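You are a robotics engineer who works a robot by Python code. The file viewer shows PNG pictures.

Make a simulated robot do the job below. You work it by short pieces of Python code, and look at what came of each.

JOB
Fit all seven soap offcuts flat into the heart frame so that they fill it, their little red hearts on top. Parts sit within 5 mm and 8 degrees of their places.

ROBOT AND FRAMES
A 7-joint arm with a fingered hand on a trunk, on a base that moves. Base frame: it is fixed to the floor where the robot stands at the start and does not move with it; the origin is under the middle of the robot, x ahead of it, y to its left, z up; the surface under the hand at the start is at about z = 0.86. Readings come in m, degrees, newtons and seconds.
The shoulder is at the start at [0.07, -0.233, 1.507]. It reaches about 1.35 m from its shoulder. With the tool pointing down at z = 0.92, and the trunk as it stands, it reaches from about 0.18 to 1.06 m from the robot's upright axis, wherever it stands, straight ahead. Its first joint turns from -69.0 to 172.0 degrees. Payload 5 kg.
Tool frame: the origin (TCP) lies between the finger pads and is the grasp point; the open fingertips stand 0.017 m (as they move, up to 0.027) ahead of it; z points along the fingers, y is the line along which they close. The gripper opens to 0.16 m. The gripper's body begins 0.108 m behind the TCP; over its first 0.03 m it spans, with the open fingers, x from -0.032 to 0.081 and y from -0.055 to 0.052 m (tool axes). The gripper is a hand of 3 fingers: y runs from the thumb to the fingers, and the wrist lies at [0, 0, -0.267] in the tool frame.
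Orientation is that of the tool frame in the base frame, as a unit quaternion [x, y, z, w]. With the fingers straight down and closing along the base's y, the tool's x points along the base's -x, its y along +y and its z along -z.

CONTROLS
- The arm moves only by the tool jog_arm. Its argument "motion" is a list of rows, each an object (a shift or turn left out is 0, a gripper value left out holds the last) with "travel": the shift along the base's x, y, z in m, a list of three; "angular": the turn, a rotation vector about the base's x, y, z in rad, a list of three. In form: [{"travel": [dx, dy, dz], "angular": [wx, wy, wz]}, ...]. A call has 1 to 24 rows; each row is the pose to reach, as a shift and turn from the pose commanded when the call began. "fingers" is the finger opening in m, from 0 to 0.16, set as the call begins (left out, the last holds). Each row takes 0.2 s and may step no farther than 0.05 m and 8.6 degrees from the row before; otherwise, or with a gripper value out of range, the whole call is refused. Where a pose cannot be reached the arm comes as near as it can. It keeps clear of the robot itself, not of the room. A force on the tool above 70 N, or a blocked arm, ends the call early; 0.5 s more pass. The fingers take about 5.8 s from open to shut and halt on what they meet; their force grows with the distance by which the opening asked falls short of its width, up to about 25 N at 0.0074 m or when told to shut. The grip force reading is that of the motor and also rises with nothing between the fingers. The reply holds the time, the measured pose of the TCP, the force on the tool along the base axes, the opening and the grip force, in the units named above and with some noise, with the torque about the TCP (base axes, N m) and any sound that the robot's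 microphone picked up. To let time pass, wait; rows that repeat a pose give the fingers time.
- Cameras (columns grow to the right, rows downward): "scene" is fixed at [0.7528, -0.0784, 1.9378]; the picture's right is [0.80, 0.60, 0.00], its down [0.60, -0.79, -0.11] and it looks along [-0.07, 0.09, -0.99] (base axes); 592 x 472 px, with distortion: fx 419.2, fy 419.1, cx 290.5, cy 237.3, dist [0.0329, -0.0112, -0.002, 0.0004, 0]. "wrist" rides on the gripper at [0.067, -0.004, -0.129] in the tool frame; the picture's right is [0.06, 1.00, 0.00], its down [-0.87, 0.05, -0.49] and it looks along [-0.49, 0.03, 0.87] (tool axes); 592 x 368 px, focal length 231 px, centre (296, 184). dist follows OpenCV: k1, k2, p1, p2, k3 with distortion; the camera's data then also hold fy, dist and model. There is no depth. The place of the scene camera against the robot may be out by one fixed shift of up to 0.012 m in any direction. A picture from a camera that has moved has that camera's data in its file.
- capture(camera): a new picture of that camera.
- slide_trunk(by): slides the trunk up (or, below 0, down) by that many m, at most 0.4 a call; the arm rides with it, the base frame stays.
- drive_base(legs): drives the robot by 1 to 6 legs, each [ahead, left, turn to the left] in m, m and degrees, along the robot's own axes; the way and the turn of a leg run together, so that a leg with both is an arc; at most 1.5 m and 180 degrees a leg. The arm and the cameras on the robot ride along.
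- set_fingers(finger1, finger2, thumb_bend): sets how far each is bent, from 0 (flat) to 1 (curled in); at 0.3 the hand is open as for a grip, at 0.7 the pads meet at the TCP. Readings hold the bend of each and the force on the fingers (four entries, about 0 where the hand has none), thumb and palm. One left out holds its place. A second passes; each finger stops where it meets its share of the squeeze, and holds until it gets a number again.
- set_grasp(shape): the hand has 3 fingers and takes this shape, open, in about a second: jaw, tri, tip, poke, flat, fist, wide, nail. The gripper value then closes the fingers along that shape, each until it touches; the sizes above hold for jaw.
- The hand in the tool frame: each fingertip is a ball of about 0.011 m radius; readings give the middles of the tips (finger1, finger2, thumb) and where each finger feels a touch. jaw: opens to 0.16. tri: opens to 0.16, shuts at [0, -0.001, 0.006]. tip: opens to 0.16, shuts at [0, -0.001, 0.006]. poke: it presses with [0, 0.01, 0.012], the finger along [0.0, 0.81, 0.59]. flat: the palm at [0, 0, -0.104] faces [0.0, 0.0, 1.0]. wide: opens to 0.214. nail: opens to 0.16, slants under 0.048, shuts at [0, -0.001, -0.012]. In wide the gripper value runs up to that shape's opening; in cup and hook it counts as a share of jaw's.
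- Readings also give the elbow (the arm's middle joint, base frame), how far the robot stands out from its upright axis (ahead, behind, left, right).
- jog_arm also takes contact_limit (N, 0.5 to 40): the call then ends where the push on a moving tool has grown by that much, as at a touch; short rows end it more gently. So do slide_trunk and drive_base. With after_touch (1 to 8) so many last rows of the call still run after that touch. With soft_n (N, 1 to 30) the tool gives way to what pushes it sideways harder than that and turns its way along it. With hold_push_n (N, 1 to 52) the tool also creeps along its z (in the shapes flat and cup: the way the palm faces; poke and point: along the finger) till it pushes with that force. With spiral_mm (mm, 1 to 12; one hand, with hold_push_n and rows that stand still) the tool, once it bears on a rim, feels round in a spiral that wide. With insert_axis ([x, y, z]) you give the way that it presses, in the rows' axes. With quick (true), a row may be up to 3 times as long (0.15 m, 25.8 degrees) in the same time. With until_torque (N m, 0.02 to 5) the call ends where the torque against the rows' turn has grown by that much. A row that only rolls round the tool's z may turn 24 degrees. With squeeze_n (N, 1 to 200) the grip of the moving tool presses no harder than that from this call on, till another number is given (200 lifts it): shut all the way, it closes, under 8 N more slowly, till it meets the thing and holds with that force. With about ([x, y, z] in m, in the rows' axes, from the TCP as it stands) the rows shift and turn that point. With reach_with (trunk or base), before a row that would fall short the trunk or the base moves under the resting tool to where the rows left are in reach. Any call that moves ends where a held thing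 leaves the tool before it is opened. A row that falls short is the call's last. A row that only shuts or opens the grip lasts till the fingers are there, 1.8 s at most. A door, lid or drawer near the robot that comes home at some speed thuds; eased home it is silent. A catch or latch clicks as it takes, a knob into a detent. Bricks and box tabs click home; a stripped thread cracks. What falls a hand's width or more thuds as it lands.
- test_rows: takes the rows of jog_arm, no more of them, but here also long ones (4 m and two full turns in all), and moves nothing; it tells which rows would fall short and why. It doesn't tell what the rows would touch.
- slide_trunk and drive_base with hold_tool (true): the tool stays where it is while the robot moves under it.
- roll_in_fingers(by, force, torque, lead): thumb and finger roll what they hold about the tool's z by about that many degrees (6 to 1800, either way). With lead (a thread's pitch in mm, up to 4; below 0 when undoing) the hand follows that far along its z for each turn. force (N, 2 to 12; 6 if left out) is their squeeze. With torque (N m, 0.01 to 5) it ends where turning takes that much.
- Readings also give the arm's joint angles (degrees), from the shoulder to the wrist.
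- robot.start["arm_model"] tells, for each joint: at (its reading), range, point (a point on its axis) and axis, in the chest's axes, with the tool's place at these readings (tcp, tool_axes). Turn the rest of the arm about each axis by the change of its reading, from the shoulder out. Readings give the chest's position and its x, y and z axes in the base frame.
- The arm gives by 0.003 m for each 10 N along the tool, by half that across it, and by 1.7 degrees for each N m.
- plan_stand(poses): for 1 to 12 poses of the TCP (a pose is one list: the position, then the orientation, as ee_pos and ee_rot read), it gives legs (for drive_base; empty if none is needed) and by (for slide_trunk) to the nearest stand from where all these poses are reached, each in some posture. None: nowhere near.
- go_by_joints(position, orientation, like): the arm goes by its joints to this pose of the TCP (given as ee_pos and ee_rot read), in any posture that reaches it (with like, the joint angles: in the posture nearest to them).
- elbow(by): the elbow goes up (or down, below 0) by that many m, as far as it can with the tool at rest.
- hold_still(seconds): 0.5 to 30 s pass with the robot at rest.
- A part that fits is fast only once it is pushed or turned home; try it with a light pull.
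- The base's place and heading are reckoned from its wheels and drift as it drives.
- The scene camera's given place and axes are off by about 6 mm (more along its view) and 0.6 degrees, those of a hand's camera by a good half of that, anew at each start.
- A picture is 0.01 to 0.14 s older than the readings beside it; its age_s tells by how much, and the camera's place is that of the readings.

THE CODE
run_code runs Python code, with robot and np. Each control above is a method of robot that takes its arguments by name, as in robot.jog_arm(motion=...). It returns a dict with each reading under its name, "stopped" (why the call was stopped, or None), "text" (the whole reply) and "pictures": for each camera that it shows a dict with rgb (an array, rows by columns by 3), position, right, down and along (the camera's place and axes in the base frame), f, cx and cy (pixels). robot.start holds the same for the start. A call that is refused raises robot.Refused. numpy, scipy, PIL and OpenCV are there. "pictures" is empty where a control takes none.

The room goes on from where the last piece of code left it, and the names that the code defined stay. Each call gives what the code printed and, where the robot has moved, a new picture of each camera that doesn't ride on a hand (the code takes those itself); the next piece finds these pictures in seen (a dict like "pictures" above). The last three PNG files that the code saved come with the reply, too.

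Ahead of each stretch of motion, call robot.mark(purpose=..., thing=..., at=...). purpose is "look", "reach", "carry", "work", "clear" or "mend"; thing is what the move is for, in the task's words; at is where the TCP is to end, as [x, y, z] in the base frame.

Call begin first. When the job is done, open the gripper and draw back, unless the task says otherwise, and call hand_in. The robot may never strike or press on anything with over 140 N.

Request:
begin()

```text
The code runs in /workdir/runs/start0.
t: 0.0
ee_pos: [0.6009, -0.3483, 1.1067]
ee_rot: [-0.001, 1.0, 0.001, 0.0]
wrist_force: [-0.2, 0.9, 1.1]
wrist_torque: [-0.02, 0.02, 0.0]
width: 0.16
gripper_force: 0.1
shape: jaw
bend: [0.3, 0.3, 0.3]
finger forces: [0.1, 0.0, 0.0, 0.1, 0.0, 0.0]
fingertips: [[0.0152, 0.0894, 0.0069], [-0.0156, 0.0899, 0.0067], [0.0005, -0.0914, 0.0046]]
joint angles: [121.1, -23.7, 137.4, 125.9, 47.3, 5.3, 87.8]
elbow: [0.5315, -0.0267, 1.7536]
trunk travel left (down, up): [-0.897, 0.043]
robot x, y, heading: [0.0009, -0.0006, -0.1]
stands out: [0.65, 0.28, 0.28, 0.454]
chest position: [0.0078, -0.0034, 1.5053]
chest axes: [[1.0, 0.0, -0.0044], [0.0, 1.0, 0.002], [0.0044, -0.002, 1.0]]
at 0 s; pictures: scene
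```

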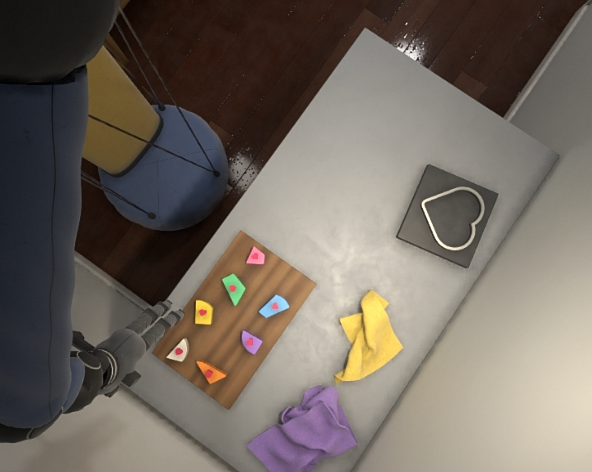

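```python
import numpy as np, cv2
from PIL import Image
print(robot.start.keys())
for k,v in robot.start.items():
    if k not in('pictures',): print(k, v if k!='text' else '')
s=robot.start['pictures']['scene']
print({k:v for k,v in s.items() if k!='rgb'})
w=robot.capture(camera='wrist')
print(w['text'])
wp=w['pictures']['wrist']
print({k:v for k,v in wp.items() if k!='rgb'})
Image.fromarray(wp['rgb']).resize((1184,736),Image.LANCZOS).save('w.png')
im=Image.fromarray(s['rgb'])
im.crop((140,220,330,420)).resize((1140,1200),Image.BICUBIC).save('s1.png')
im.crop((385,150,515,280)).resize((1040,1040),Image.BICUBIC).save('s2.png')
```

```text
dict_keys(['stopped', 'text', 't', 'ee_pos', 'ee_rot', 'wrist_force', 'wrist_torque', 'width', 'gripper_force', 'shape', 'bend', 'finger forces', 'fingertips', 'joint angles', 'elbow', 'trunk travel left (down, up)', 'robot x, y, heading', 'stands out', 'chest position', 'chest axes', 'pictures', 'arm_model'])
stopped None
text 
t 0.0
ee_pos [0.6009, -0.3483, 1.1067]
ee_rot [-0.001, 1.0, 0.001, 0.0]
wrist_force [-0.2, 0.9, 1.1]
wrist_torque [-0.02, 0.02, 0.0]
width 0.16
gripper_force 0.1
shape jaw
bend [0.3, 0.3, 0.3]
finger forces [0.1, 0.0, 0.0, 0.1, 0.0, 0.0]
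fingertips [[0.0152, 0.0894, 0.0069], [-0.0156, 0.0899, 0.0067], [0.0005, -0.0914, 0.0046]]
joint angles [121.1, -23.7, 137.4, 125.9, 47.3, 5.3, 87.8]
elbow [0.5315, -0.0267, 1.7536]
trunk travel left (down, up) [-0.897, 0.043]
robot x, y, heading [0.0009, -0.0006, -0.1]
stands out [0.65, 0.28, 0.28, 0.454]
chest position [0.0078, -0.0034, 1.5053]
chest axes [[1.0, 0.0, -0.0044], [0.0, 1.0, 0.002], [0.0044, -0.002, 1.0]]
arm_model {'at': [121.07, -23.73, 137.4, 125.9, 47.35, 5.28, 87.84], 'range': [[-66.0, 170.0], [-23.0, 147.0], [-147.0, 147.0], [2.0, 144.0], [-84.0, 84.0], [-115.0, 115.0], [-172.0, 172.0]], 'point': [[0.0634, -0.1423, 0.0011], [0.0634, -0.2302, 0.0013], [0.1951, -0.1623, 0.0813], [0.5258, -0.0271, 0.2498], [0.5802, -0.3421, -0.0316], [0.5896, -0.3427, -0.1253], [0.59, -0.3429, -0.1803]], 'axis': [[0.0, -1.0, 0.002], [0.5199, -0.0017, -0.8542], [0.782, 0.4034, 0.4751], [0.0989, 0.6724, -0.7336], [0.9943, -0.0372, 0.1], [0.0377, 0.9993, -0.0026], [0.0079, -0.0029, -1.0]], 'slides': [False, False, False, False, False, False, False], 'tcp': [0.5917, -0.3435, -0.392], 'tool_axes': [[-1.0, -0.0001, -0.0079], [-0.0001, 1.0, -0.0029], [0.0079, -0.0029, -1.0]]}
{'position': array([ 0.7528, -0.0784,  1.9378]), 'right': array([0.7997, 0.6005, 0.    ]), 'down': array([ 0.5968, -0.7948, -0.1105]), 'along': array([-0.0663,  0.0883, -0.9939]), 'f': 419.2, 'cx': 290.5, 'cy': 237.3, 'fy': 419.1, 'dist': array([ 0.0329, -0.0112, -0.002 ,  0.0004,  0.    ]), 'model': 'radial', 'age_s': 0.071}
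taken
{'position': array([ 0.5329, -0.3525,  1.2353]), 'right': array([-0.062 ,  0.9981,  0.0019]), 'down': array([0.8695, 0.053 , 0.4911]), 'along': array([ 0.4901,  0.032 , -0.8711]), 'f': 231.1, 'cx': 296.0, 'cy': 184.0, 'age_s': 0.028}
at 0 s; pictures: w.png, s1.png, s2.png
```

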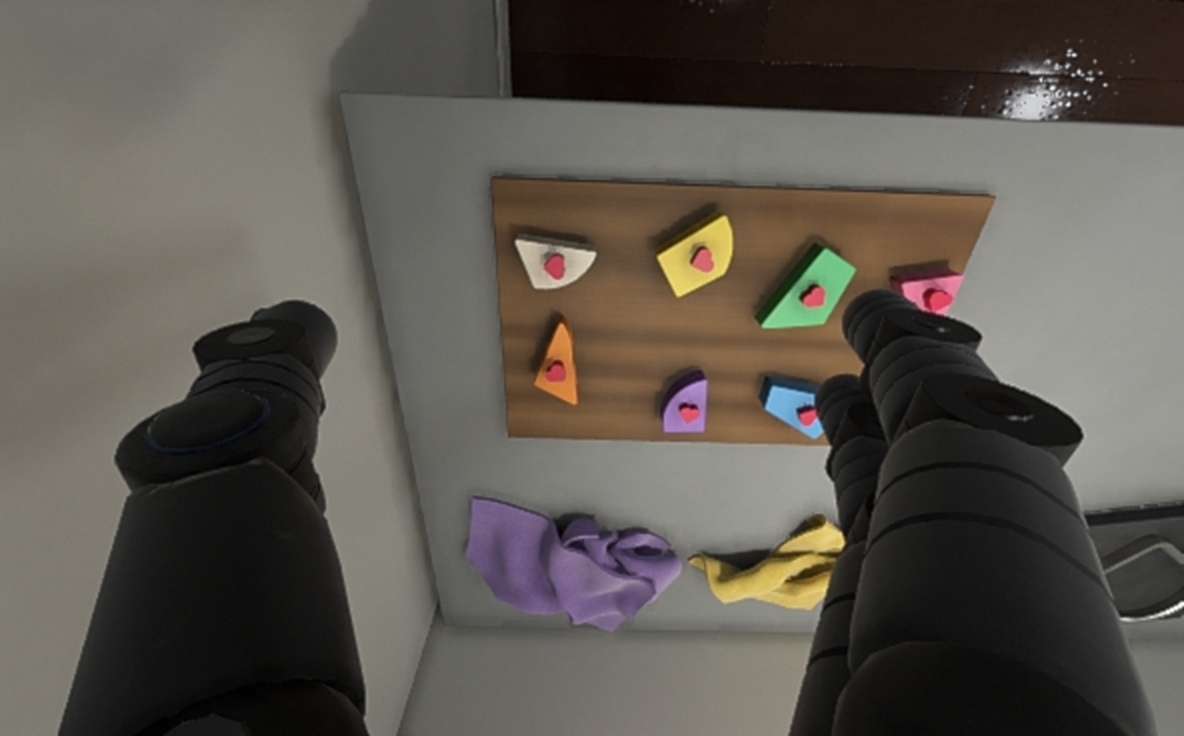

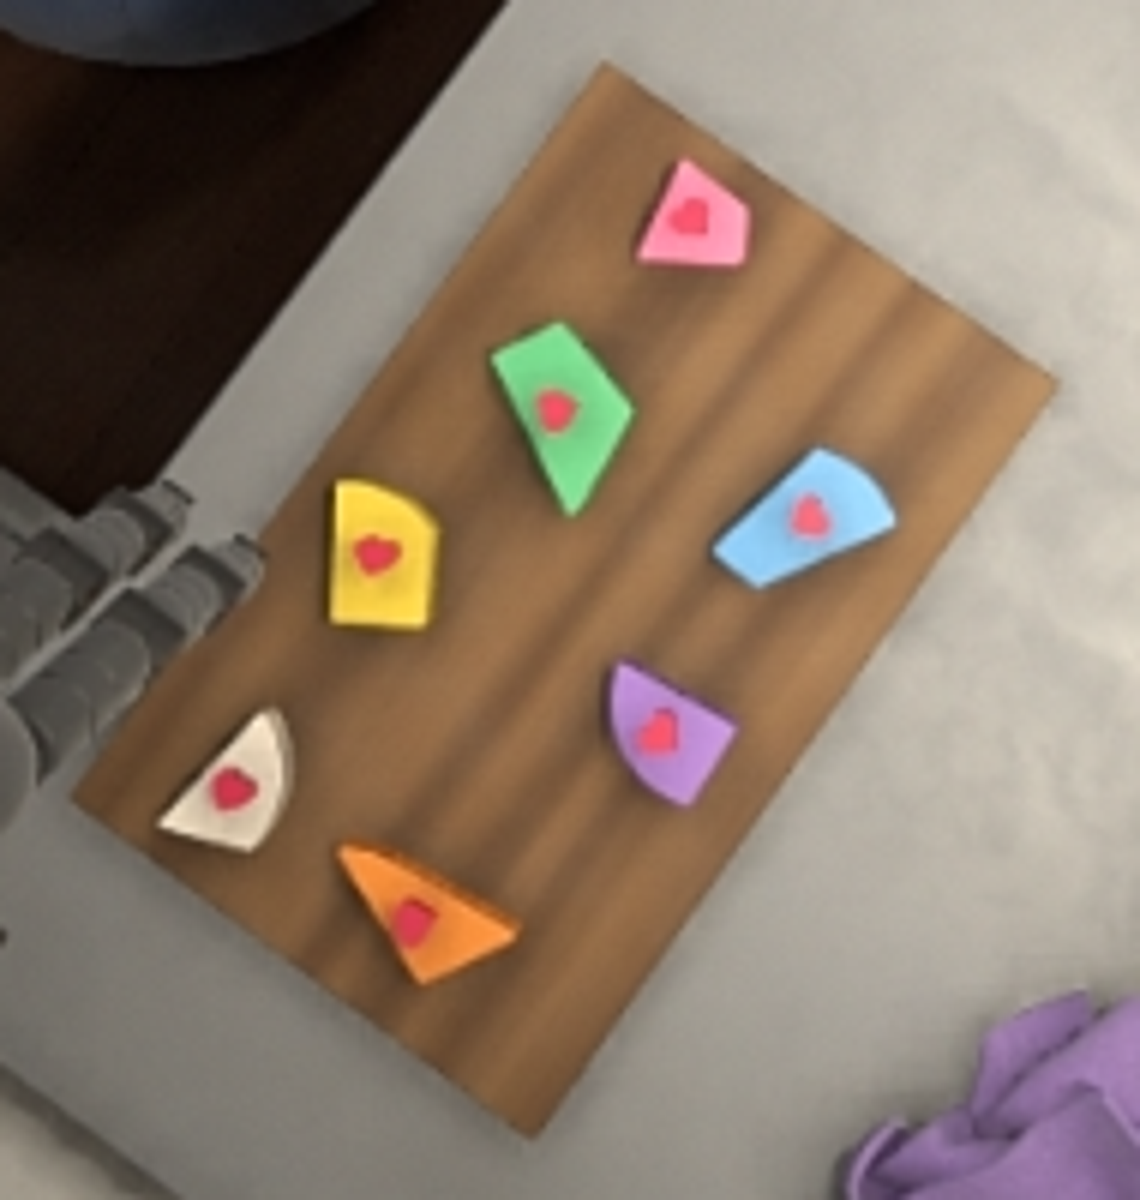

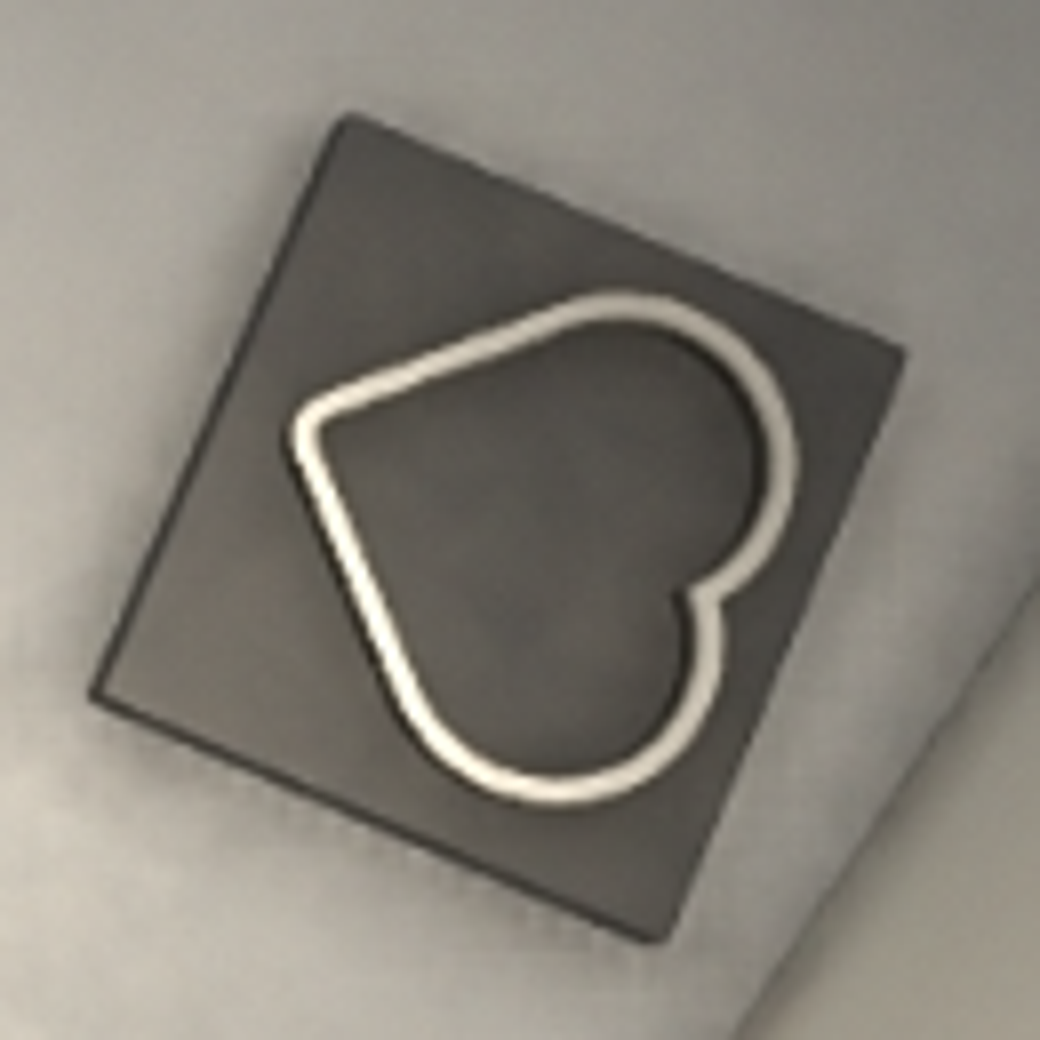

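```python
from scipy.spatial.transform import Rotation as Rot
def cap(cam,n=8):
    ps=[robot.capture(camera=cam)['pictures'][cam] for i in range(n)]
    p=dict(ps[-1]); p['rgb']=np.mean([q['rgb'].astype(np.float32) for q in ps],0)
    for k in ('position','right','down','along'): p[k]=np.mean([q[k] for q in ps],0)
    return p
def proj(c,P):
    P=np.asarray(P,float); d=P-c['position']
    z=d@c['along']; x=d@c['right']/z; y=d@c['down']/z
    if 'dist' in c:
        k1,k2,p1,p2,k3=c['dist']; r2=x*x+y*y; k=1+k1*r2+k2*r2**2+k3*r2**3
        x,y=x*k+2*p1*x*y+p2*(r2+2*x*x), y*k+p1*(r2+2*y*y)+2*p2*x*y
    return np.stack([c['f']*x+c['cx'],c.get('fy',c['f'])*y+c['cy']],-1)
def ray(c,uv):
    uv=np.asarray(uv,float); sh=uv.shape[:-1]
    if 'dist' in c:
        K=np.array([[c['f'],0,c['cx']],[0,c['fy'],c['cy']],[0,0,1]])
        xy=cv2.undistortPoints(uv.reshape(-1,1,2),K,np.array(c['dist'])).reshape(*sh,2)
    else: xy=(uv-[c['cx'],c['cy']])/c['f']
    return xy[...,:1]*c['right']+xy[...,1:]*c['down']+c['along']
def back(c,uv,z):
    r=ray(c,uv); t=(z-c['position'][2])/r[...,2:]
    return c['position']+t*r
def rect(c,x0,x1,y0,y1,z,res=0.0004,interp=cv2.INTER_CUBIC):
    # picture: right = +x , up = +y
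    X,Y=np.meshgrid(np.arange(x0,x1,res),np.arange(y1,y0,-res))
    uv=proj(c,np.stack([X,Y,np.full_like(X,z)],-1)).astype(np.float32)
    return cv2.remap(np.asarray(c['rgb'],np.float32),uv[...,0],uv[...,1],interp)
def sv(a,n,sc=1):
    im=Image.fromarray(np.clip(a,0,255).astype(np.uint8))
    if sc!=1: im=im.resize((int(im.width*sc),int(im.height*sc)),Image.BICUBIC)
    im.save(n)
def tri(obs):
    A=np.zeros((3,3));b=np.zeros(3)
    for c,uv in obs:
        r=ray(c,uv); r=r/np.linalg.norm(r); M=np.eye(3)-np.outer(r,r); A+=M;b+=M@c['position']
    P=np.linalg.solve(A,b); return P,[np.round(proj(c,P)-uv,2) for c,uv in obs]
S0=cap('scene',12); W0=cap('wrist',12)
print(robot.capture(camera='scene').keys())
# board corners
sc=lambda x,y:np.array([140+(x+.5)/6-.5,220+(y+.5)/6-.5]); wc=lambda x,y:np.array([(x+.5)/2-.5,(y+.5)/2-.5])
for a,b in [((605,62),(995,196)),((72,797),(492,177)),((533,1138),(509,436)),((232,790),(555,266)),((376,554),(702,260)),((555,411),(813,297)),((658,735),(689,413)),((413,925),(556,372))]:
    print(tri([(S0,sc(*a)),(W0,wc(*b))]))
print(back(S0,[450,217],0.875))
sv(rect(S0,0.49,0.79,-0.45,-0.03,0.88),'a.png')
sv(rect(W0,0.49,0.79,-0.45,-0.03,0.88),'b.png')
```

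```text
dict_keys(['stopped', 'text', 'taken', 'pictures'])
(array([ 0.56955461, -0.04624495,  0.87073012]), [array([0.47, 0.74]), array([ 1.32, -1.37])])
(array([ 0.58025959, -0.42027174,  0.87440012]), [array([-0.27,  0.79]), array([ 1.15, -0.47])])
(array([ 0.81434577, -0.41337239,  0.87581965]), [array([-0.47,  0.99]), array([ 1.16, -0.33])])
(array([ 0.63450048, -0.3712548 ,  0.90237275]), [array([-0.23,  0.94]), array([ 1.27, -0.63])])
(array([ 0.62332065, -0.26374709,  0.89995499]), [array([0.15, 1.06]), array([ 1.34, -1.17])])
(array([ 0.64627353, -0.17419601,  0.90063729]), [array([0.28, 0.99]), array([ 1.31, -1.15])])
(array([ 0.75819943, -0.25171325,  0.90257023]), [array([-0.06,  0.91]), array([ 1.  , -0.58])])
(array([ 0.72462071, -0.36878324,  0.90232243]), [array([-0.25,  0.74]), array([ 0.91, -0.36])])
[0.97620777 0.30181725 0.875     ]
at 0 s; pictures: a.png, b.png
```

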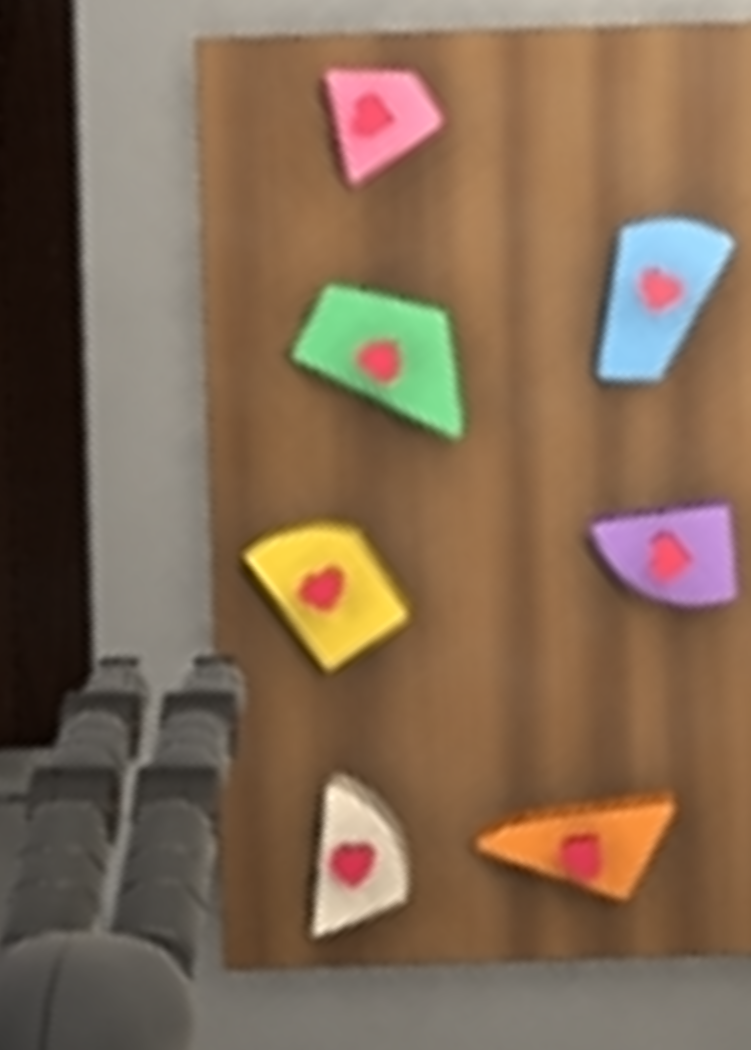

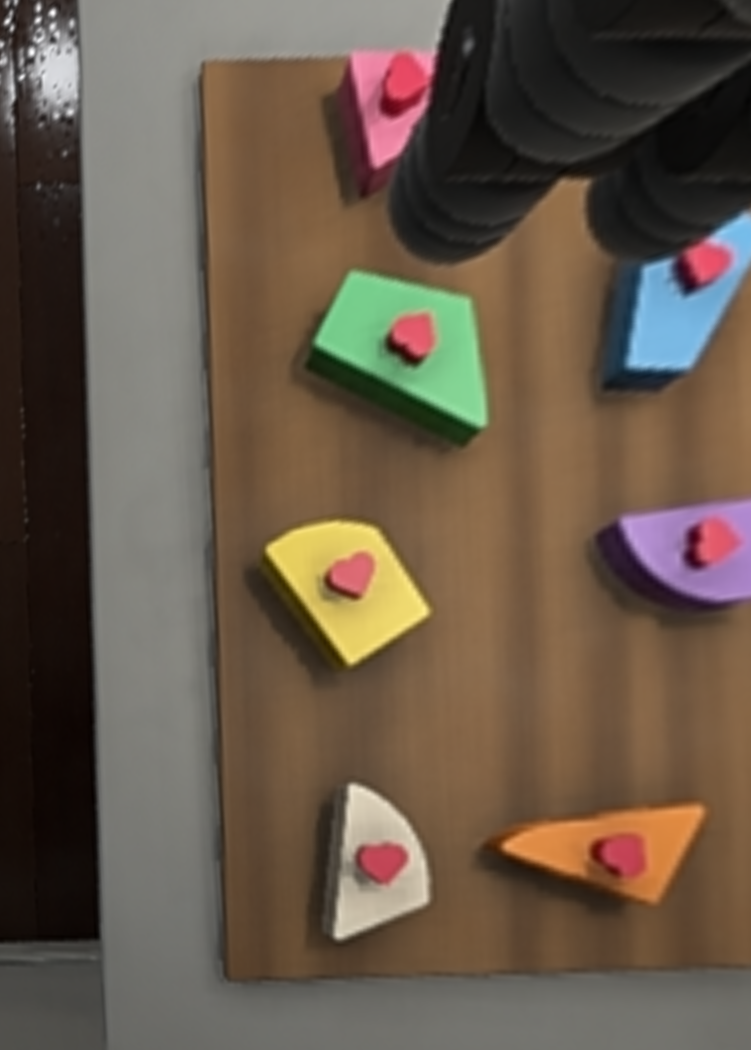

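```python
sv(W0['rgb'][95:225,245:490],'a.png',5)
sv(rect(S0,0.84,1.12,0.16,0.44,0.885,res=0.00025),'b.png')
def quat(yaw): # yaw about base z applied on the start orientation
    return (Rot.from_euler('z',yaw,degrees=True)*Rot.from_quat([0,1,0,0])).as_quat()
poses=[[x,y,z,*quat(a)] for x,y,z,a in [(1.03,0.35,0.89,0),(1.03,0.35,1.0,90),(1.03,0.25,0.89,-90),(0.63,-0.37,0.89,0),(0.76,-0.37,0.89,90),(0.63,-0.07,0.89,0)]]
print(robot.plan_stand(poses=poses)['text'])
```

```text
legs: [[0.225, 0.225, 0.0]]
by: -0.1
at 0 s; pictures: scene, a.png, b.png
```

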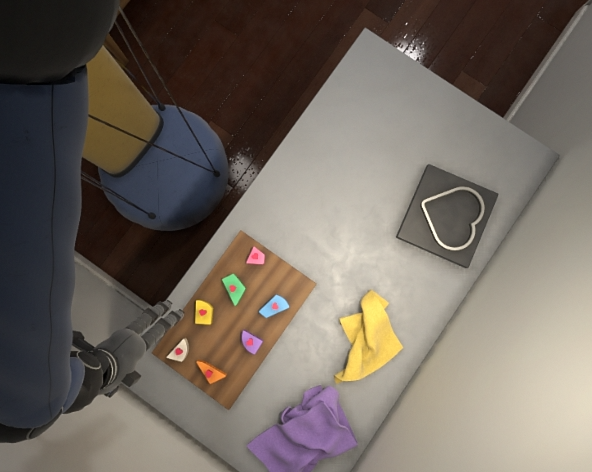

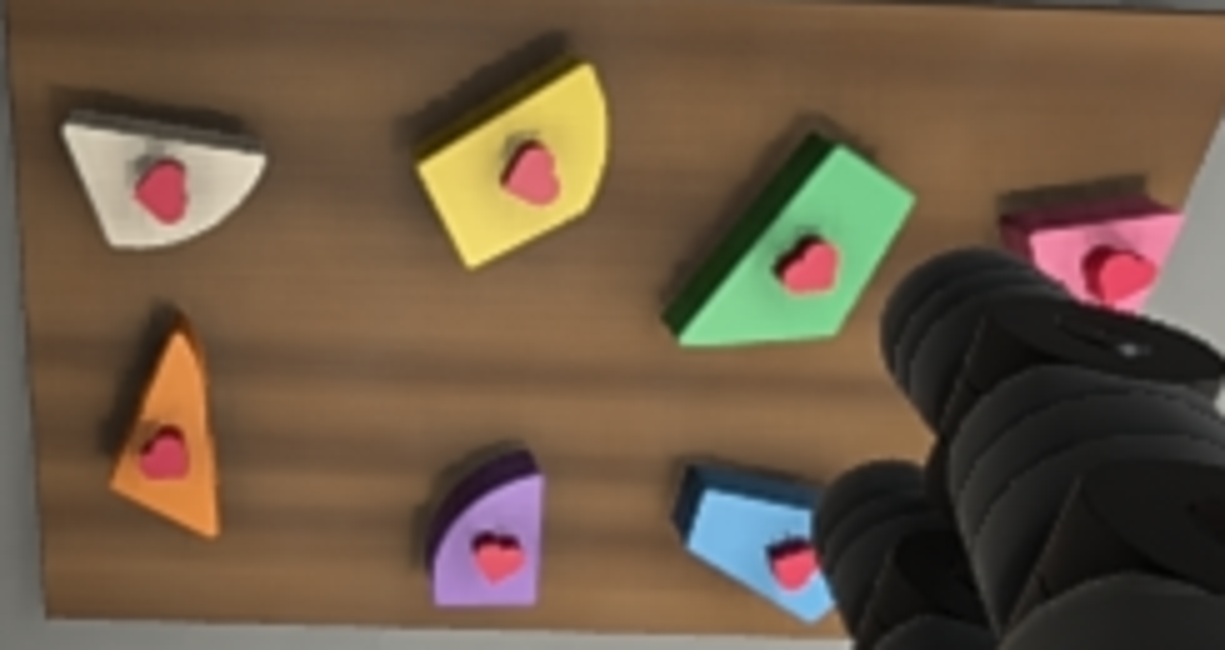

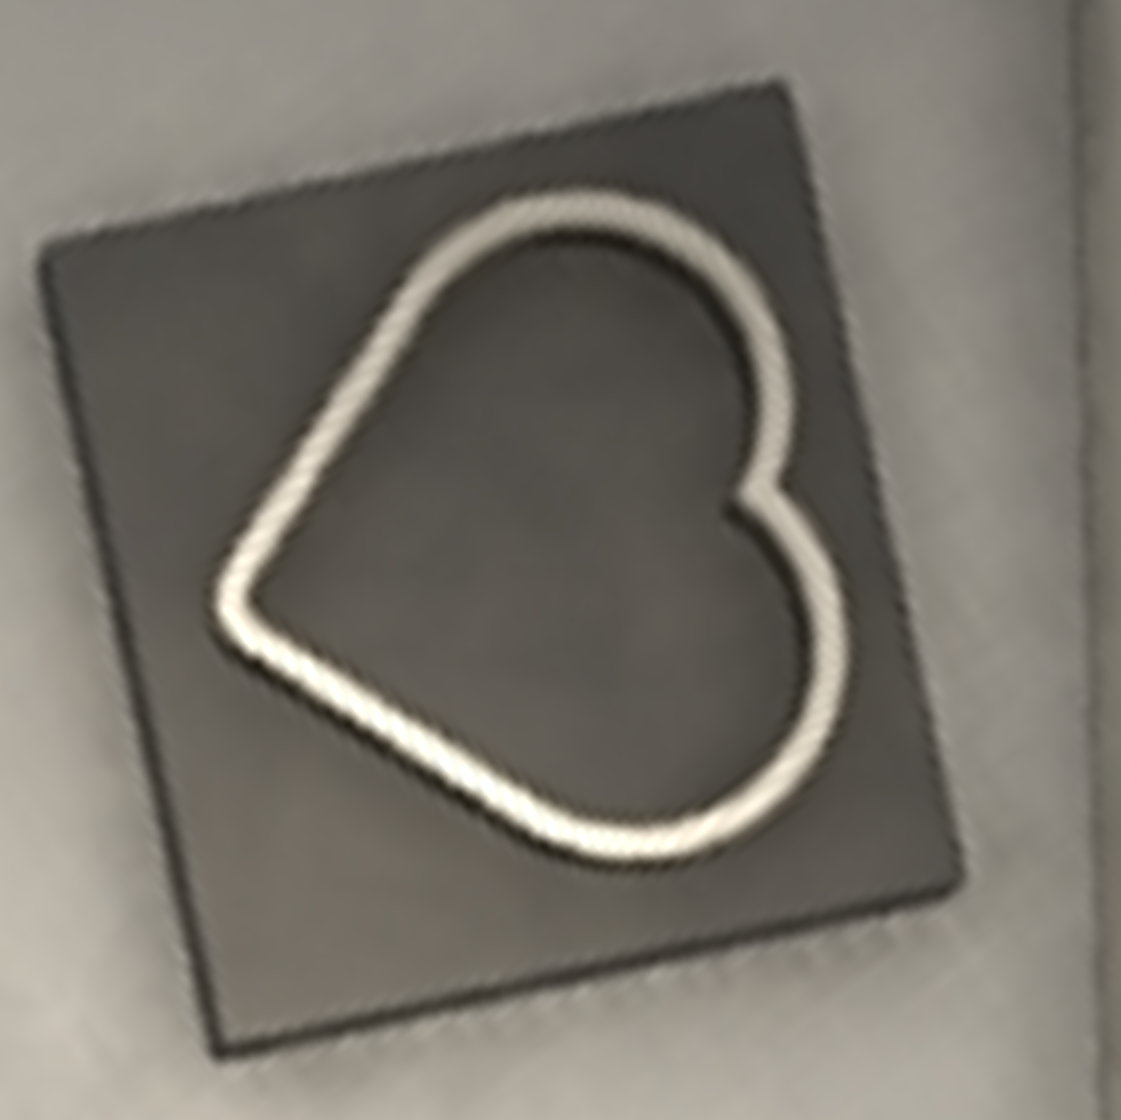

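```python
from scipy.optimize import least_squares, minimize
from scipy.ndimage import map_coordinates, gaussian_filter
def R2(a): c,s=np.cos(a),np.sin(a); return np.array([[c,-s],[s,c]])
def heart_sd(p,a):
    # heart local: centre of square at 0, notch toward +x, tip toward -x. signed dist (neg inside)
    q=np.stack([p[...,0],np.abs(p[...,1])],-1); r=a/2; c=np.array([r,r])/np.sqrt(2)
    u=(q[...,0]+q[...,1])/np.sqrt(2); v=(-q[...,0]+q[...,1])/np.sqrt(2)
    d=np.where(u>r,np.linalg.norm(q-c,axis=-1)-r,np.maximum(v-r,-np.linalg.norm(q-[a/np.sqrt(2),0],axis=-1)))
    d=np.where(u<-r,np.linalg.norm(q+[a/np.sqrt(2),0],axis=-1),d)
    return d
def heart_pts(a,n=40):
    r=a/2;c=np.array([r,r])/np.sqrt(2)
    t=np.linspace(-np.pi/4,3*np.pi/4,n); arc=c+r*np.stack([np.cos(t),np.sin(t)],1)
    ln=np.linspace(arc[-1],[-a/np.sqrt(2),0],int(n*.64))[1:]
    h=np.vstack([arc,ln]); return np.vstack([h,(h*[1,-1])[::-1][1:-1]])
res=0.00025
im=rect(S0,0.84,1.12,0.16,0.44,0.885,res=res).mean(2)
X,Y=np.meshgrid(np.arange(0.84,1.12,res),np.arange(0.44,0.16,-res))
m=(im>135).astype(np.uint8); n,lab=cv2.connectedComponents(m); m=lab==lab[840,620]
P=np.stack([X[m],Y[m]],1)[::5]
f=lambda v:heart_sd((P-v[:2])@R2(v[2]),v[3])-v[4]
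r=least_squares(f,[0.965,0.303,0.21,0.088,0.005]); print(r.x,np.degrees(r.x[2]),r.fun.std()*np.sqrt(12))
# piece outlines from the rectified scene view (px at .4 mm)
raw={'pink':[(325,70),(352,186),(444,120),(415,72)],
'green':[(291,355),(463,439),(446,311),(329,285)],
'blue':[(622,229),(598,378),(660,380),(735,240),(708,222),(677,216),(648,218)],
'yellow':[(243,556),(328,671),(409,617),(358,528),(328,521),(297,524),(268,536)],
'purple':[(589,523),(612,567),(650,597),(695,607),(738,597),(728,503)],
'white':[(333,776),(312,940),(406,897),(404,860),(390,825),(365,795)],
'orange':[(476,845),(626,902),(672,802),(520,829)]}
PC={k:np.array([[0.49+x*.0004,-0.03-y*.0004] for x,y in v]) for k,v in raw.items()}
def cen(p):
    x,y=p.T; c=x*np.roll(y,-1)-np.roll(x,-1)*y; A=c.sum()/2
    return np.array([((x+np.roll(x,-1))*c).sum(),((y+np.roll(y,-1))*c).sum()])/(6*A),A
for k,p in PC.items(): print(k,cen(p))
print(sum(cen(p)[1] for p in PC.values()))
```

```text
[0.96134821 0.30220132 0.21909493 0.08824493 0.00496424] 12.553214579223576 0.007252177208162792
pink (array([ 0.64160838, -0.07625786]), np.float64(0.0013372799999999997))
green (array([ 0.64449102, -0.17100212]), np.float64(0.0023812799999999995))
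blue (array([ 0.75328324, -0.14703217]), np.float64(0.0022934400000000008))
yellow (array([ 0.62125453, -0.26491447]), np.float64(0.002265840000000005))
purple (array([ 0.7597879 , -0.25152394]), np.float64(0.001731200000000016))
white (array([ 0.63257503, -0.37484085]), np.float64(0.0015012800000000215))
orange (array([ 0.7256014 , -0.36922486]), np.float64(0.0015092800000000017))
0.013019600000000044
at 0 s; pictures: none, as the robot has not moved
```

```python
import time, itertools
names=list(PC); L={k:(PC[k]-cen(PC[k])[0])*1000 for k in names}
def nrm(p):
    e=np.roll(p,-1,0)-p; n=np.stack([e[:,1],-e[:,0]],1); return n/np.linalg.norm(n,axis=1)[:,None]
def sep(p,q):
    n=nrm(p); a=((q@n.T).min(0)-(p*n).sum(1)).max()
    n=nrm(q); b=((p@n.T).min(0)-(q*n).sum(1)).max()
    return max(a,b)
def dens(p,k=4): return np.vstack([p+(np.roll(p,-1,0)-p)*t for t in np.arange(k)/k])
a=88.2
# candidates: each piece with some edge laid on the boundary
H=heart_pts(a,80)
from scipy.spatial import cKDTree
g=np.stack(np.meshgrid(np.arange(-64,77,2.),np.arange(-76,77,2.)),-1).reshape(-1,2); g=g[heart_sd(g,a)<0]
def mask(p):
    n=nrm(p); return ((g@n.T-(p*n).sum(1))<0).all(1)
edges={'pink':[(0,1),(1,2),(2,3),(3,0)],'green':[(0,1),(1,2),(2,3),(3,0)],'blue':[(3,0)],'yellow':[(3,0)],'purple':[(0,4)],'white':[(2,0)],'orange':[(2,0),(0,1),(1,2)]}
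C={}
for k in names:
    p=L[k]; out=[]
    for i,j in edges[k]:
        l=np.linalg.norm(p[j]-p[i])
        for s in range(len(H)):
            Hs=np.roll(H,-s,0); d=np.linalg.norm(Hs-Hs[0],axis=1); e=np.argmax(d>l)
            v=Hs[e]-Hs[0]; u=p[j]-p[i]; th=np.arctan2(v[1],v[0])-np.arctan2(u[1],u[0])
            t=Hs[0]-R2(th)@p[i]; q=p@R2(th).T+t
            if heart_sd(dens(q,8),a).max()<2.5: out.append((t,th,mask(q)))
    C[k]=out; print(k,len(out))
order=['green','orange','purple','blue','yellow','white','pink']
beam=[(0,np.zeros(len(g),bool),[])]
for k in order:
    M=np.array([c[2] for c in C[k]],np.float32); B=np.array([b[1] for b in beam],np.float32)
    cost=B@M.T+np.array([b[0] for b in beam])[:,None]
    if k=='green':
        tip=np.linalg.norm(g-[-55,0],axis=1).argmin(); cost=cost+1e4*(1-M[:,tip])
    cost2=cost+np.random.rand(*cost.shape)*6
    idx=np.argsort(cost2,axis=None)[:30000]; nb=[]
    for ii in idx:
        b,c=divmod(ii,len(M))
        if cost[b,c]<1e3: nb.append((cost[b,c],beam[b][1]|C[k][c][2],beam[b][2]+[c]))
    beam=sorted(nb,key=lambda b:b[0]); print(k,beam[0][0],beam[-1][0])
col={'pink':(255,140,170),'green':(90,210,120),'blue':(130,190,250),'yellow':(240,210,50),'purple':(170,110,210),'white':(230,220,200),'orange':(250,140,40)}
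def draw(polys,sc=3):
    im=np.zeros((170*sc,170*sc,3),np.uint8); T=lambda p:((p*[1,-1]+[80,85])*sc*16).astype(np.int32)
    cv2.polylines(im,[T(heart_pts(a))],True,(255,255,255),1,cv2.LINE_AA,4)
    for k,p in polys.items(): cv2.polylines(im,[T(p)],True,col[k],1,cv2.LINE_AA,4)
    return im
ims=[];seenS=[]
for b in beam:
    ts=np.array([C[k][c][0] for k,c in zip(order,b[2])])
    if all(np.abs(ts-t).max()>15 for t in seenS):
        seenS.append(ts); print(b[0])
        ims.append(draw({k:L[k]@R2(C[k][c][1]).T+C[k][c][0] for k,c in zip(order,b[2])}))
        if len(ims)==4:break
sv(np.vstack([np.hstack(ims[:2]),np.hstack(ims[2:])]),'a.png')
```

```text
pink 932
green 888
blue 138
yellow 141
purple 107
white 134
orange 673
green 0.0 0.0
orange 0.0 379.0
purple 0.0 0.0
blue 0.0 2.0
yellow 3.0 76.0
white 5.0 65.0
pink 159.0 200.0
159.0
162.0
171.0
185.0
at 0 s; pictures: a.png
```

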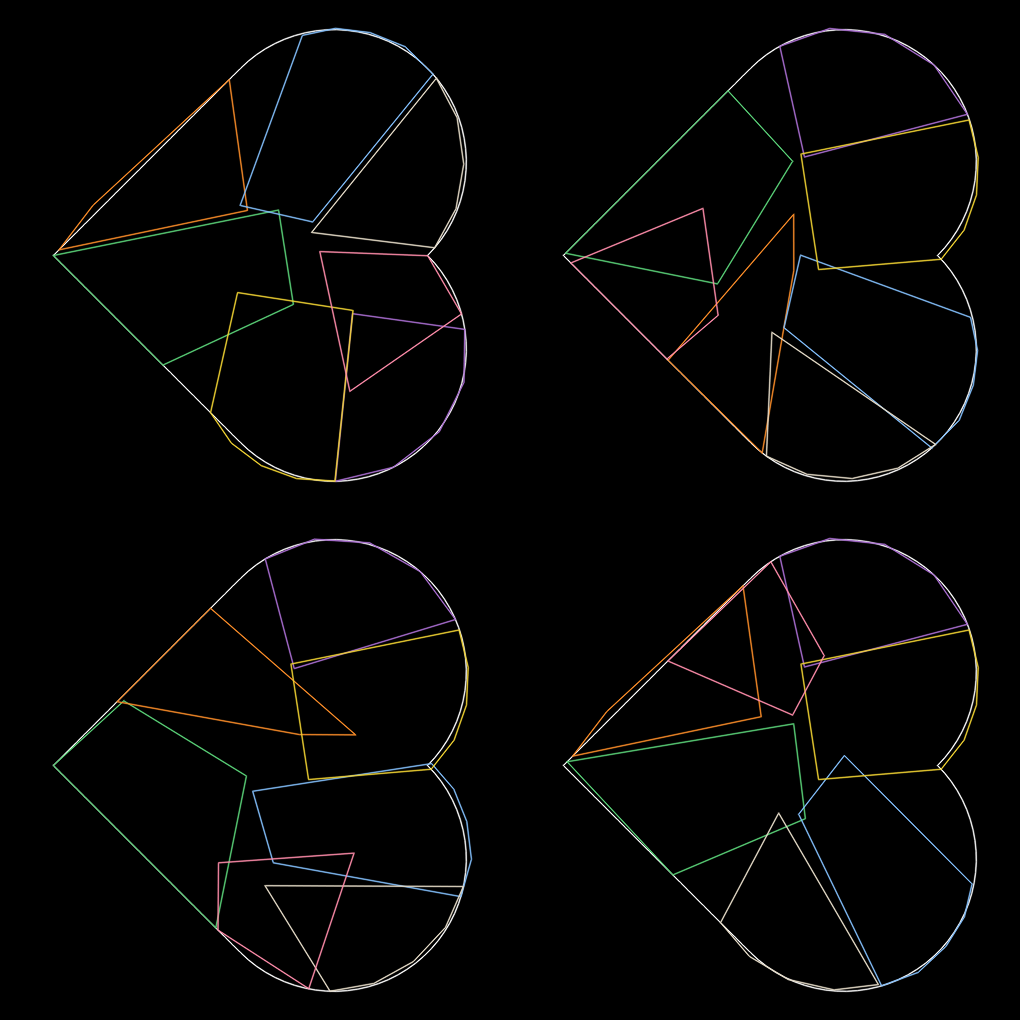

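```python
def place(v): return {k:L[k]@R2(v[3*i+2]).T+v[3*i:3*i+2] for i,k in enumerate(names)}
H=heart_pts(a,300)
def lay(k,e,s):
    p=L[k];i,j=e;l=np.linalg.norm(p[j]-p[i])
    Hs=np.roll(H,-s,0); d=np.linalg.norm(Hs-Hs[0],axis=1); n=np.argmax(d>l)
    v=Hs[n]-Hs[0]; u=p[j]-p[i]; th=np.arctan2(v[1],v[0])-np.arctan2(u[1],u[0])
    return Hs[0]-R2(th)@p[i],th,s+n+3
E={'pink':[(0,1),(1,2),(2,3),(3,0)],'green':[(3,1)],'blue':[(3,0)],'yellow':[(3,0)],'purple':[(0,4)],'white':[(2,0)],'orange':[(2,0)]}
from functools import lru_cache
@lru_cache(None)
def laym(k,e,s):
    t,th,n=lay(k,e,s); return t,th,n,mask(L[k]@R2(th).T+t)
out=[]
for perm in itertools.permutations(names):
    for pe in E['pink']:
        s=1;cov=np.zeros(len(g),bool);v={}
        for k in perm:
            t,th,s,m=laym(k,pe if k=='pink' else E[k][0],s);cov=cov|m;v[k]=[*t,th]
        out.append((cov.mean(),perm,pe,np.concatenate([v[k] for k in names])))
out.sort(key=lambda o:-o[0])
def resid(v,gap=1.5,wall=0.5):
    Q=list(place(v).values())
    return np.concatenate([[max(0,gap-sep(p,q)) for p,q in itertools.combinations(Q,2)]]+[np.maximum(0,heart_sd(q,a)+wall) for q in Q])
sol=[]
for o in out[:8]:
    r=least_squares(resid,o[3],x_scale=[1,1,.03]*7,max_nfev=60); print(round(o[0],3),o[1],o[2],r.cost); sol.append((r.cost,r.x))
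sol.sort(key=lambda s:s[0]); ims=[draw(place(s[1])) for s in sol[:4]]
sv(np.vstack([np.hstack(ims[:2]),np.hstack(ims[2:])]),'a.png')
```

```text
0.858 ('white', 'blue', 'orange', 'green', 'yellow', 'purple', 'pink') (2, 3) 197.58929071747963
0.854 ('yellow', 'purple', 'orange', 'blue', 'pink', 'white', 'green') (3, 0) 134.62119846861725
0.852 ('yellow', 'purple', 'orange', 'blue', 'green', 'white', 'pink') (2, 3) 127.86066035589792
0.849 ('white', 'blue', 'orange', 'green', 'yellow', 'purple', 'pink') (3, 0) 195.06732687306297
0.847 ('yellow', 'purple', 'orange', 'blue', 'pink', 'green', 'white') (1, 2) 213.02971703057284
0.847 ('yellow', 'purple', 'orange', 'blue', 'pink', 'white', 'green') (2, 3) 167.2428693319204
0.845 ('yellow', 'purple', 'orange', 'blue', 'pink', 'green', 'white') (0, 1) 202.96767868039598
0.845 ('pink', 'purple', 'blue', 'white', 'orange', 'yellow', 'green') (3, 0) 88.23478537390186
at 0 s; pictures: a.png
```

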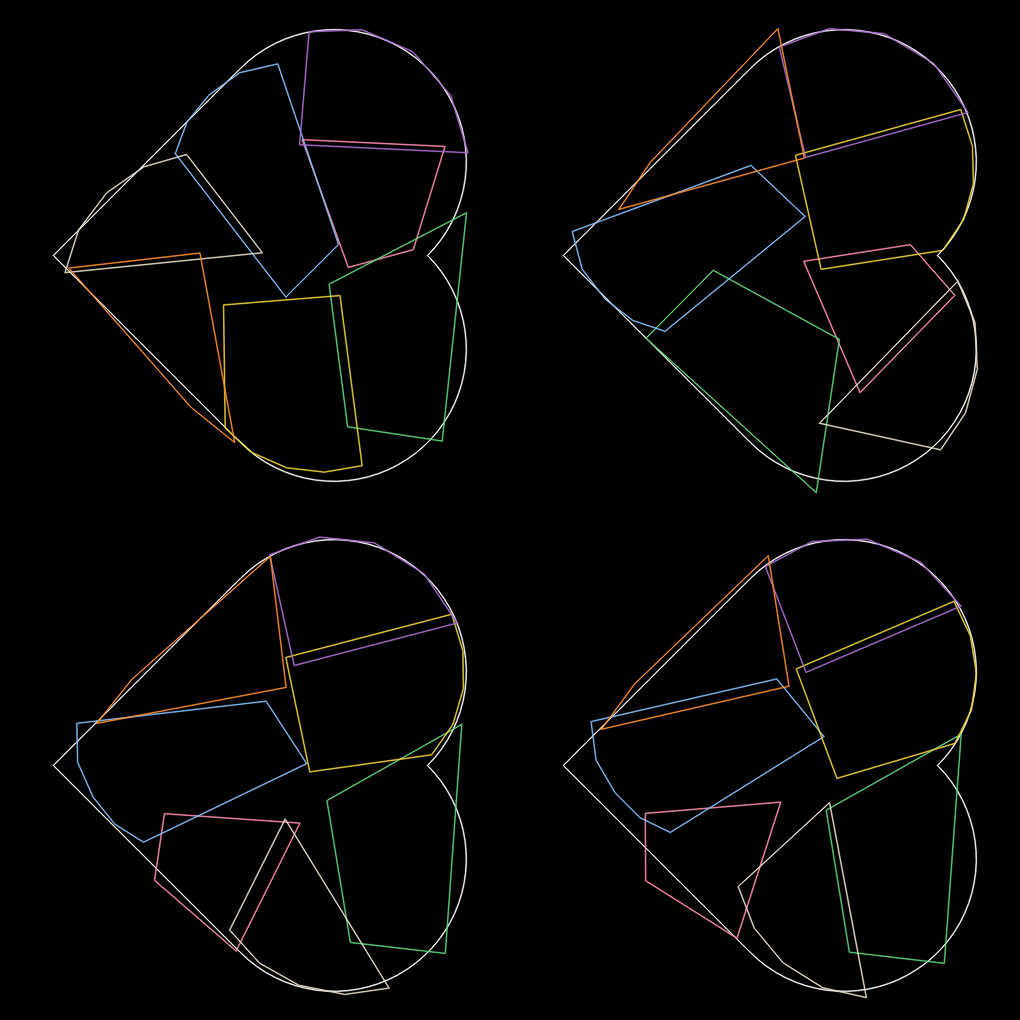

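```python
s=1;v={}
for k,e in [('yellow',(3,0)),('purple',(0,4)),('green',(1,2)),('pink',(1,3)),('orange',(2,0)),('white',(2,0)),('blue',(3,0))]:
    t,th,s=lay(k,e,s);v[k]=[*t,th]
v0=np.concatenate([v[k] for k in names])
r=least_squares(resid,v0,x_scale=[1,1,.03]*7,max_nfev=200);print(r.cost); V=r.x
sv(draw(place(V),6),'a.png')
for i,k in enumerate(names): print(k,V[3*i:3*i+2].round(1),(np.degrees(V[3*i+2])+12.55+180)%360-180)
Q=place(V)
for p,q in itertools.combinations(names,2):
    if sep(Q[p],Q[q])<5: print(p,q,round(sep(Q[p],Q[q]),2))
```

```text
9.30548543032585
pink [-34.3   2.4] -155.35763164242005
green [-0.7 24.3] 139.09462648654278
blue [ 42.7 -23.9] -62.658711902027946
yellow [46.4 20.6] -99.61305939173639
purple [37.1 55.2] -161.33163225440273
white [ 35.7 -55.2] -84.44749879114286
orange [ -9. -35.] 138.20929071471465
pink green 0.83
pink orange 1.29
green blue 0.82
green yellow -0.04
green purple 1.2
green orange 1.46
blue yellow 2.51
blue white 0.76
blue orange 2.93
yellow purple -1.16
white orange 0.82
at 0 s; pictures: a.png
```

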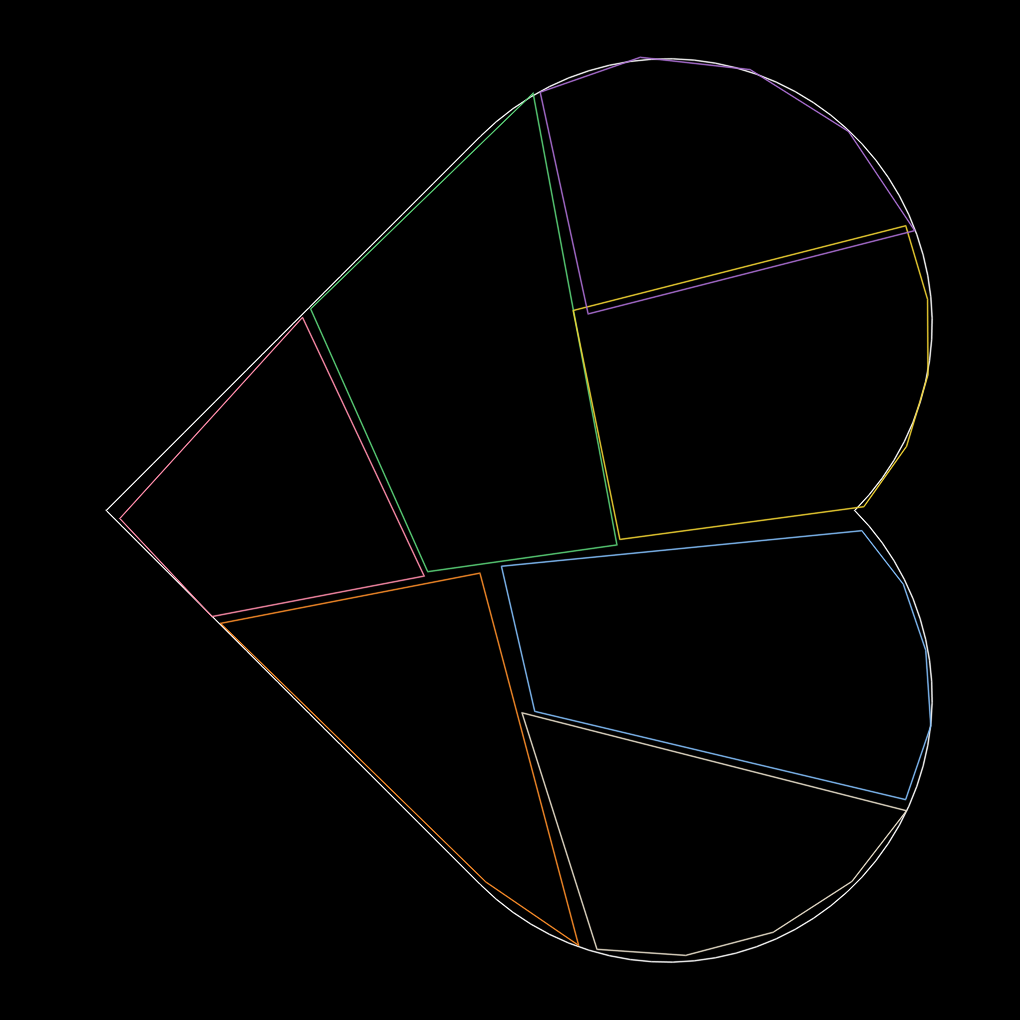

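```python
p0=np.array(robot.start['ee_pos'])
for st in [(0.17,0.25,0),(0.17,0.3,-0.1),(0.12,0.3,-0.1),(0.2,0.22,-0.1)]:
    rows=[]
    for x,y,z,yw in [(0.64,-0.07,0.89,70),(0.93,0.3,1.0,-80),(0.93,0.3,.89,-80),(0.63,-0.37,0.89,40),(1.01,0.26,0.89,-40),(0.76,-0.25,0.89,80),(1.0,0.37,0.89,-80),(0.73,-0.37,0.89,-70),(1.0,0.37,0.89,70)]:
        rows.append({'travel':list(np.array([x,y,z])-st-p0),'angular':[0,0,np.radians(yw)]})
    print(st,robot.test_rows(motion=rows)['text'])
for yw in (-170,-120,-90,-80,80,90,120,170):
    print(yw,robot.test_rows(motion=[{'travel':[0,0,-0.1],'angular':[0,0,np.radians(yw)]}])['text'])
sv(rect(S0,0.3,1.3,-0.6,0.7,0.86,res=0.0015),'a.png')
print(back(S0,[[228,170],[165,230],[160,103],[215,130]],0.15))
```

```text
Traceback (most recent call last):
  File "code8", line 7, in <module>
    print(st,robot.test_rows(motion=rows)['text'])
             ~~~~~~~~~~~~~~~^^^^^^^^^^^^^
Refused: row 8 goes too far
at 0 s; pictures: scene
```

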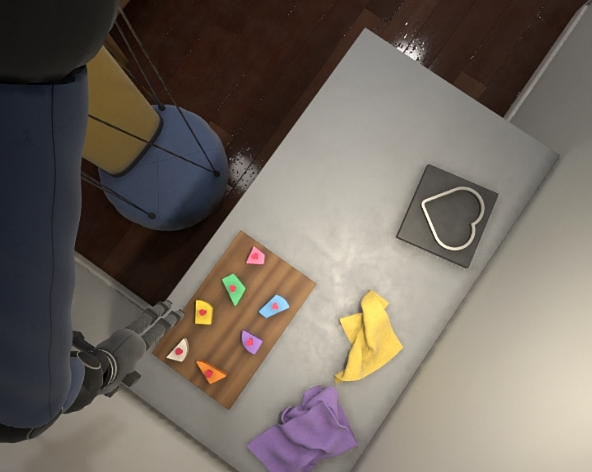

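```python
for st in [(0.17,0.25,0),(0.17,0.3,-0.1),(0.12,0.3,-0.1),(0.2,0.22,-0.1),(0.17,0.35,0)]:
    rows=[]
    for x,y,z,yw in [(0.64,-0.07,0.89,70),(0.93,0.3,1.0,-60),(0.93,0.3,.89,-60),(0.63,-0.37,0.89,40),(1.0,0.37,0.89,-40),(1.0,0.37,0.89,100)]:
        rows.append({'travel':list(np.array([x,y,z])-st-p0),'angular':[0,0,np.radians(yw)]})
    print(st,robot.test_rows(motion=rows)['text'])
for yw in (-170,-120,-90,-80,80,90,120,170):
    print(yw,robot.test_rows(motion=[{'travel':[0,0,-0.1],'angular':[0,0,np.radians(yw)]}])['text'])
sv(rect(S0,0.3,1.3,-0.6,0.7,0.86,res=0.0015),'a.png')
print(back(S0,[[228,170],[165,230],[160,103],[215,130]],0.15))
```

```text
(0.17, 0.25, 0) would fall short: row 2, 3, 4, 5, 6 (row 2: joint 2, 3 at its end (1 is at the shoulder); short by 0.454 m and 122.0 degrees; another posture of the arm reaches the last pose; with reach_with the robot looks for a place from which the rows are in reach)
fingertips at the last pose, as now bent (base frame): [[0.743, 0.091, 0.885], [0.738, 0.121, 0.885], [0.92, 0.138, 0.887]]
(0.17, 0.3, -0.1) would fall short: row 2, 3, 4, 5, 6 (row 2: joint 2, 3 at its end (1 is at the shoulder); short by 0.392 m and 106.0 degrees; another posture of the arm reaches the last pose; with reach_with the robot looks for a place from which the rows are in reach)
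fingertips at the last pose, as now bent (base frame): [[0.743, 0.041, 0.985], [0.738, 0.071, 0.985], [0.92, 0.088, 0.987]]
(0.12, 0.3, -0.1) would fall short: row 2, 3, 4, 5, 6 (row 2: joint 2, 3 at its end (1 is at the shoulder); short by 0.389 m and 105.0 degrees; another posture of the arm reaches the last pose; with reach_with the robot looks for a place from which the rows are in reach)
fingertips at the last pose, as now bent (base frame): [[0.793, 0.041, 0.985], [0.788, 0.071, 0.985], [0.97, 0.088, 0.987]]
(0.2, 0.22, -0.1) would fall short: row 1, 2, 3, 4, 5, 6 (row 1: joint 2, 3 at its end (1 is at the shoulder); short by 0.013 m and 4.0 degrees; another posture of the arm reaches the last pose; with reach_with the robot looks for a place from which the rows are in reach)
fingertips at the last pose, as now bent (base frame): [[0.713, 0.121, 0.985], [0.708, 0.151, 0.985], [0.89, 0.168, 0.987]]
(0.17, 0.35, 0) would fall short: row 2, 3, 4, 5, 6 (row 2: joint 2, 3 at its end (1 is at the shoulder); short by 0.323 m and 86.0 degrees; another posture of the arm reaches the last pose; with reach_with the robot looks for a place from which the rows are in reach)
fingertips at the last pose, as now bent (base frame): [[0.743, -0.009, 0.885], [0.738, 0.021, 0.885], [0.92, 0.038, 0.887]]
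-170 would fall short: row 1 (row 1: joint 3, 7 at its end (1 is at the shoulder); short by 0.05 m and 84.0 degrees; another posture of the arm reaches the last pose; with reach_with the robot looks for a place from which the rows are in reach)
fingertips at the last pose, as now bent (base frame): [[0.631, -0.433, 1.001], [0.601, -0.438, 1.001], [0.584, -0.256, 1.003]]
-120 would fall short: row 1 (row 1: joint 3, 7 at its end (1 is at the shoulder); short by 0.029 m and 35.0 degrees; another posture of the arm reaches the last pose; with reach_with the robot looks for a place from which the rows are in reach)
fingertips at the last pose, as now bent (base frame): [[0.686, -0.379, 1.001], [0.671, -0.405, 1.001], [0.521, -0.301, 1.003]]
-90 would fall short: row 1 (row 1: joint 3, 7 at its end (1 is at the shoulder); short by 0.006 m and 5.0 degrees; another posture of the arm reaches the last pose; with reach_with the robot looks for a place from which the rows are in reach)
fingertips at the last pose, as now bent (base frame): [[0.69, -0.332, 1.001], [0.69, -0.362, 1.001], [0.508, -0.347, 1.003]]
-80 every row is in reach
fingertips at the last pose, as now bent (base frame): [[0.686, -0.316, 1.001], [0.691, -0.346, 1.001], [0.51, -0.363, 1.003]]
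80 every row is in reach
fingertips at the last pose, as now bent (base frame): [[0.509, -0.346, 1.001], [0.514, -0.316, 1.001], [0.691, -0.363, 1.003]]
90 every row is in reach
fingertips at the last pose, as now bent (base frame): [[0.51, -0.362, 1.001], [0.51, -0.332, 1.001], [0.692, -0.347, 1.003]]
120 every row is in reach
fingertips at the last pose, as now bent (base frame): [[0.53, -0.405, 1.001], [0.515, -0.379, 1.001], [0.68, -0.301, 1.003]]
170 every row is in reach
fingertips at the last pose, as now bent (base frame): [[0.599, -0.438, 1.001], [0.57, -0.433, 1.001], [0.616, -0.256, 1.003]]
[[ 0.2384016   0.15278294  0.15      ]
 [ 0.1844479  -0.2178063   0.15      ]
 [-0.18557002  0.21103284  0.15      ]
 [ 0.08290227  0.26052456  0.15      ]]
at 0 s; pictures: scene, a.png
```

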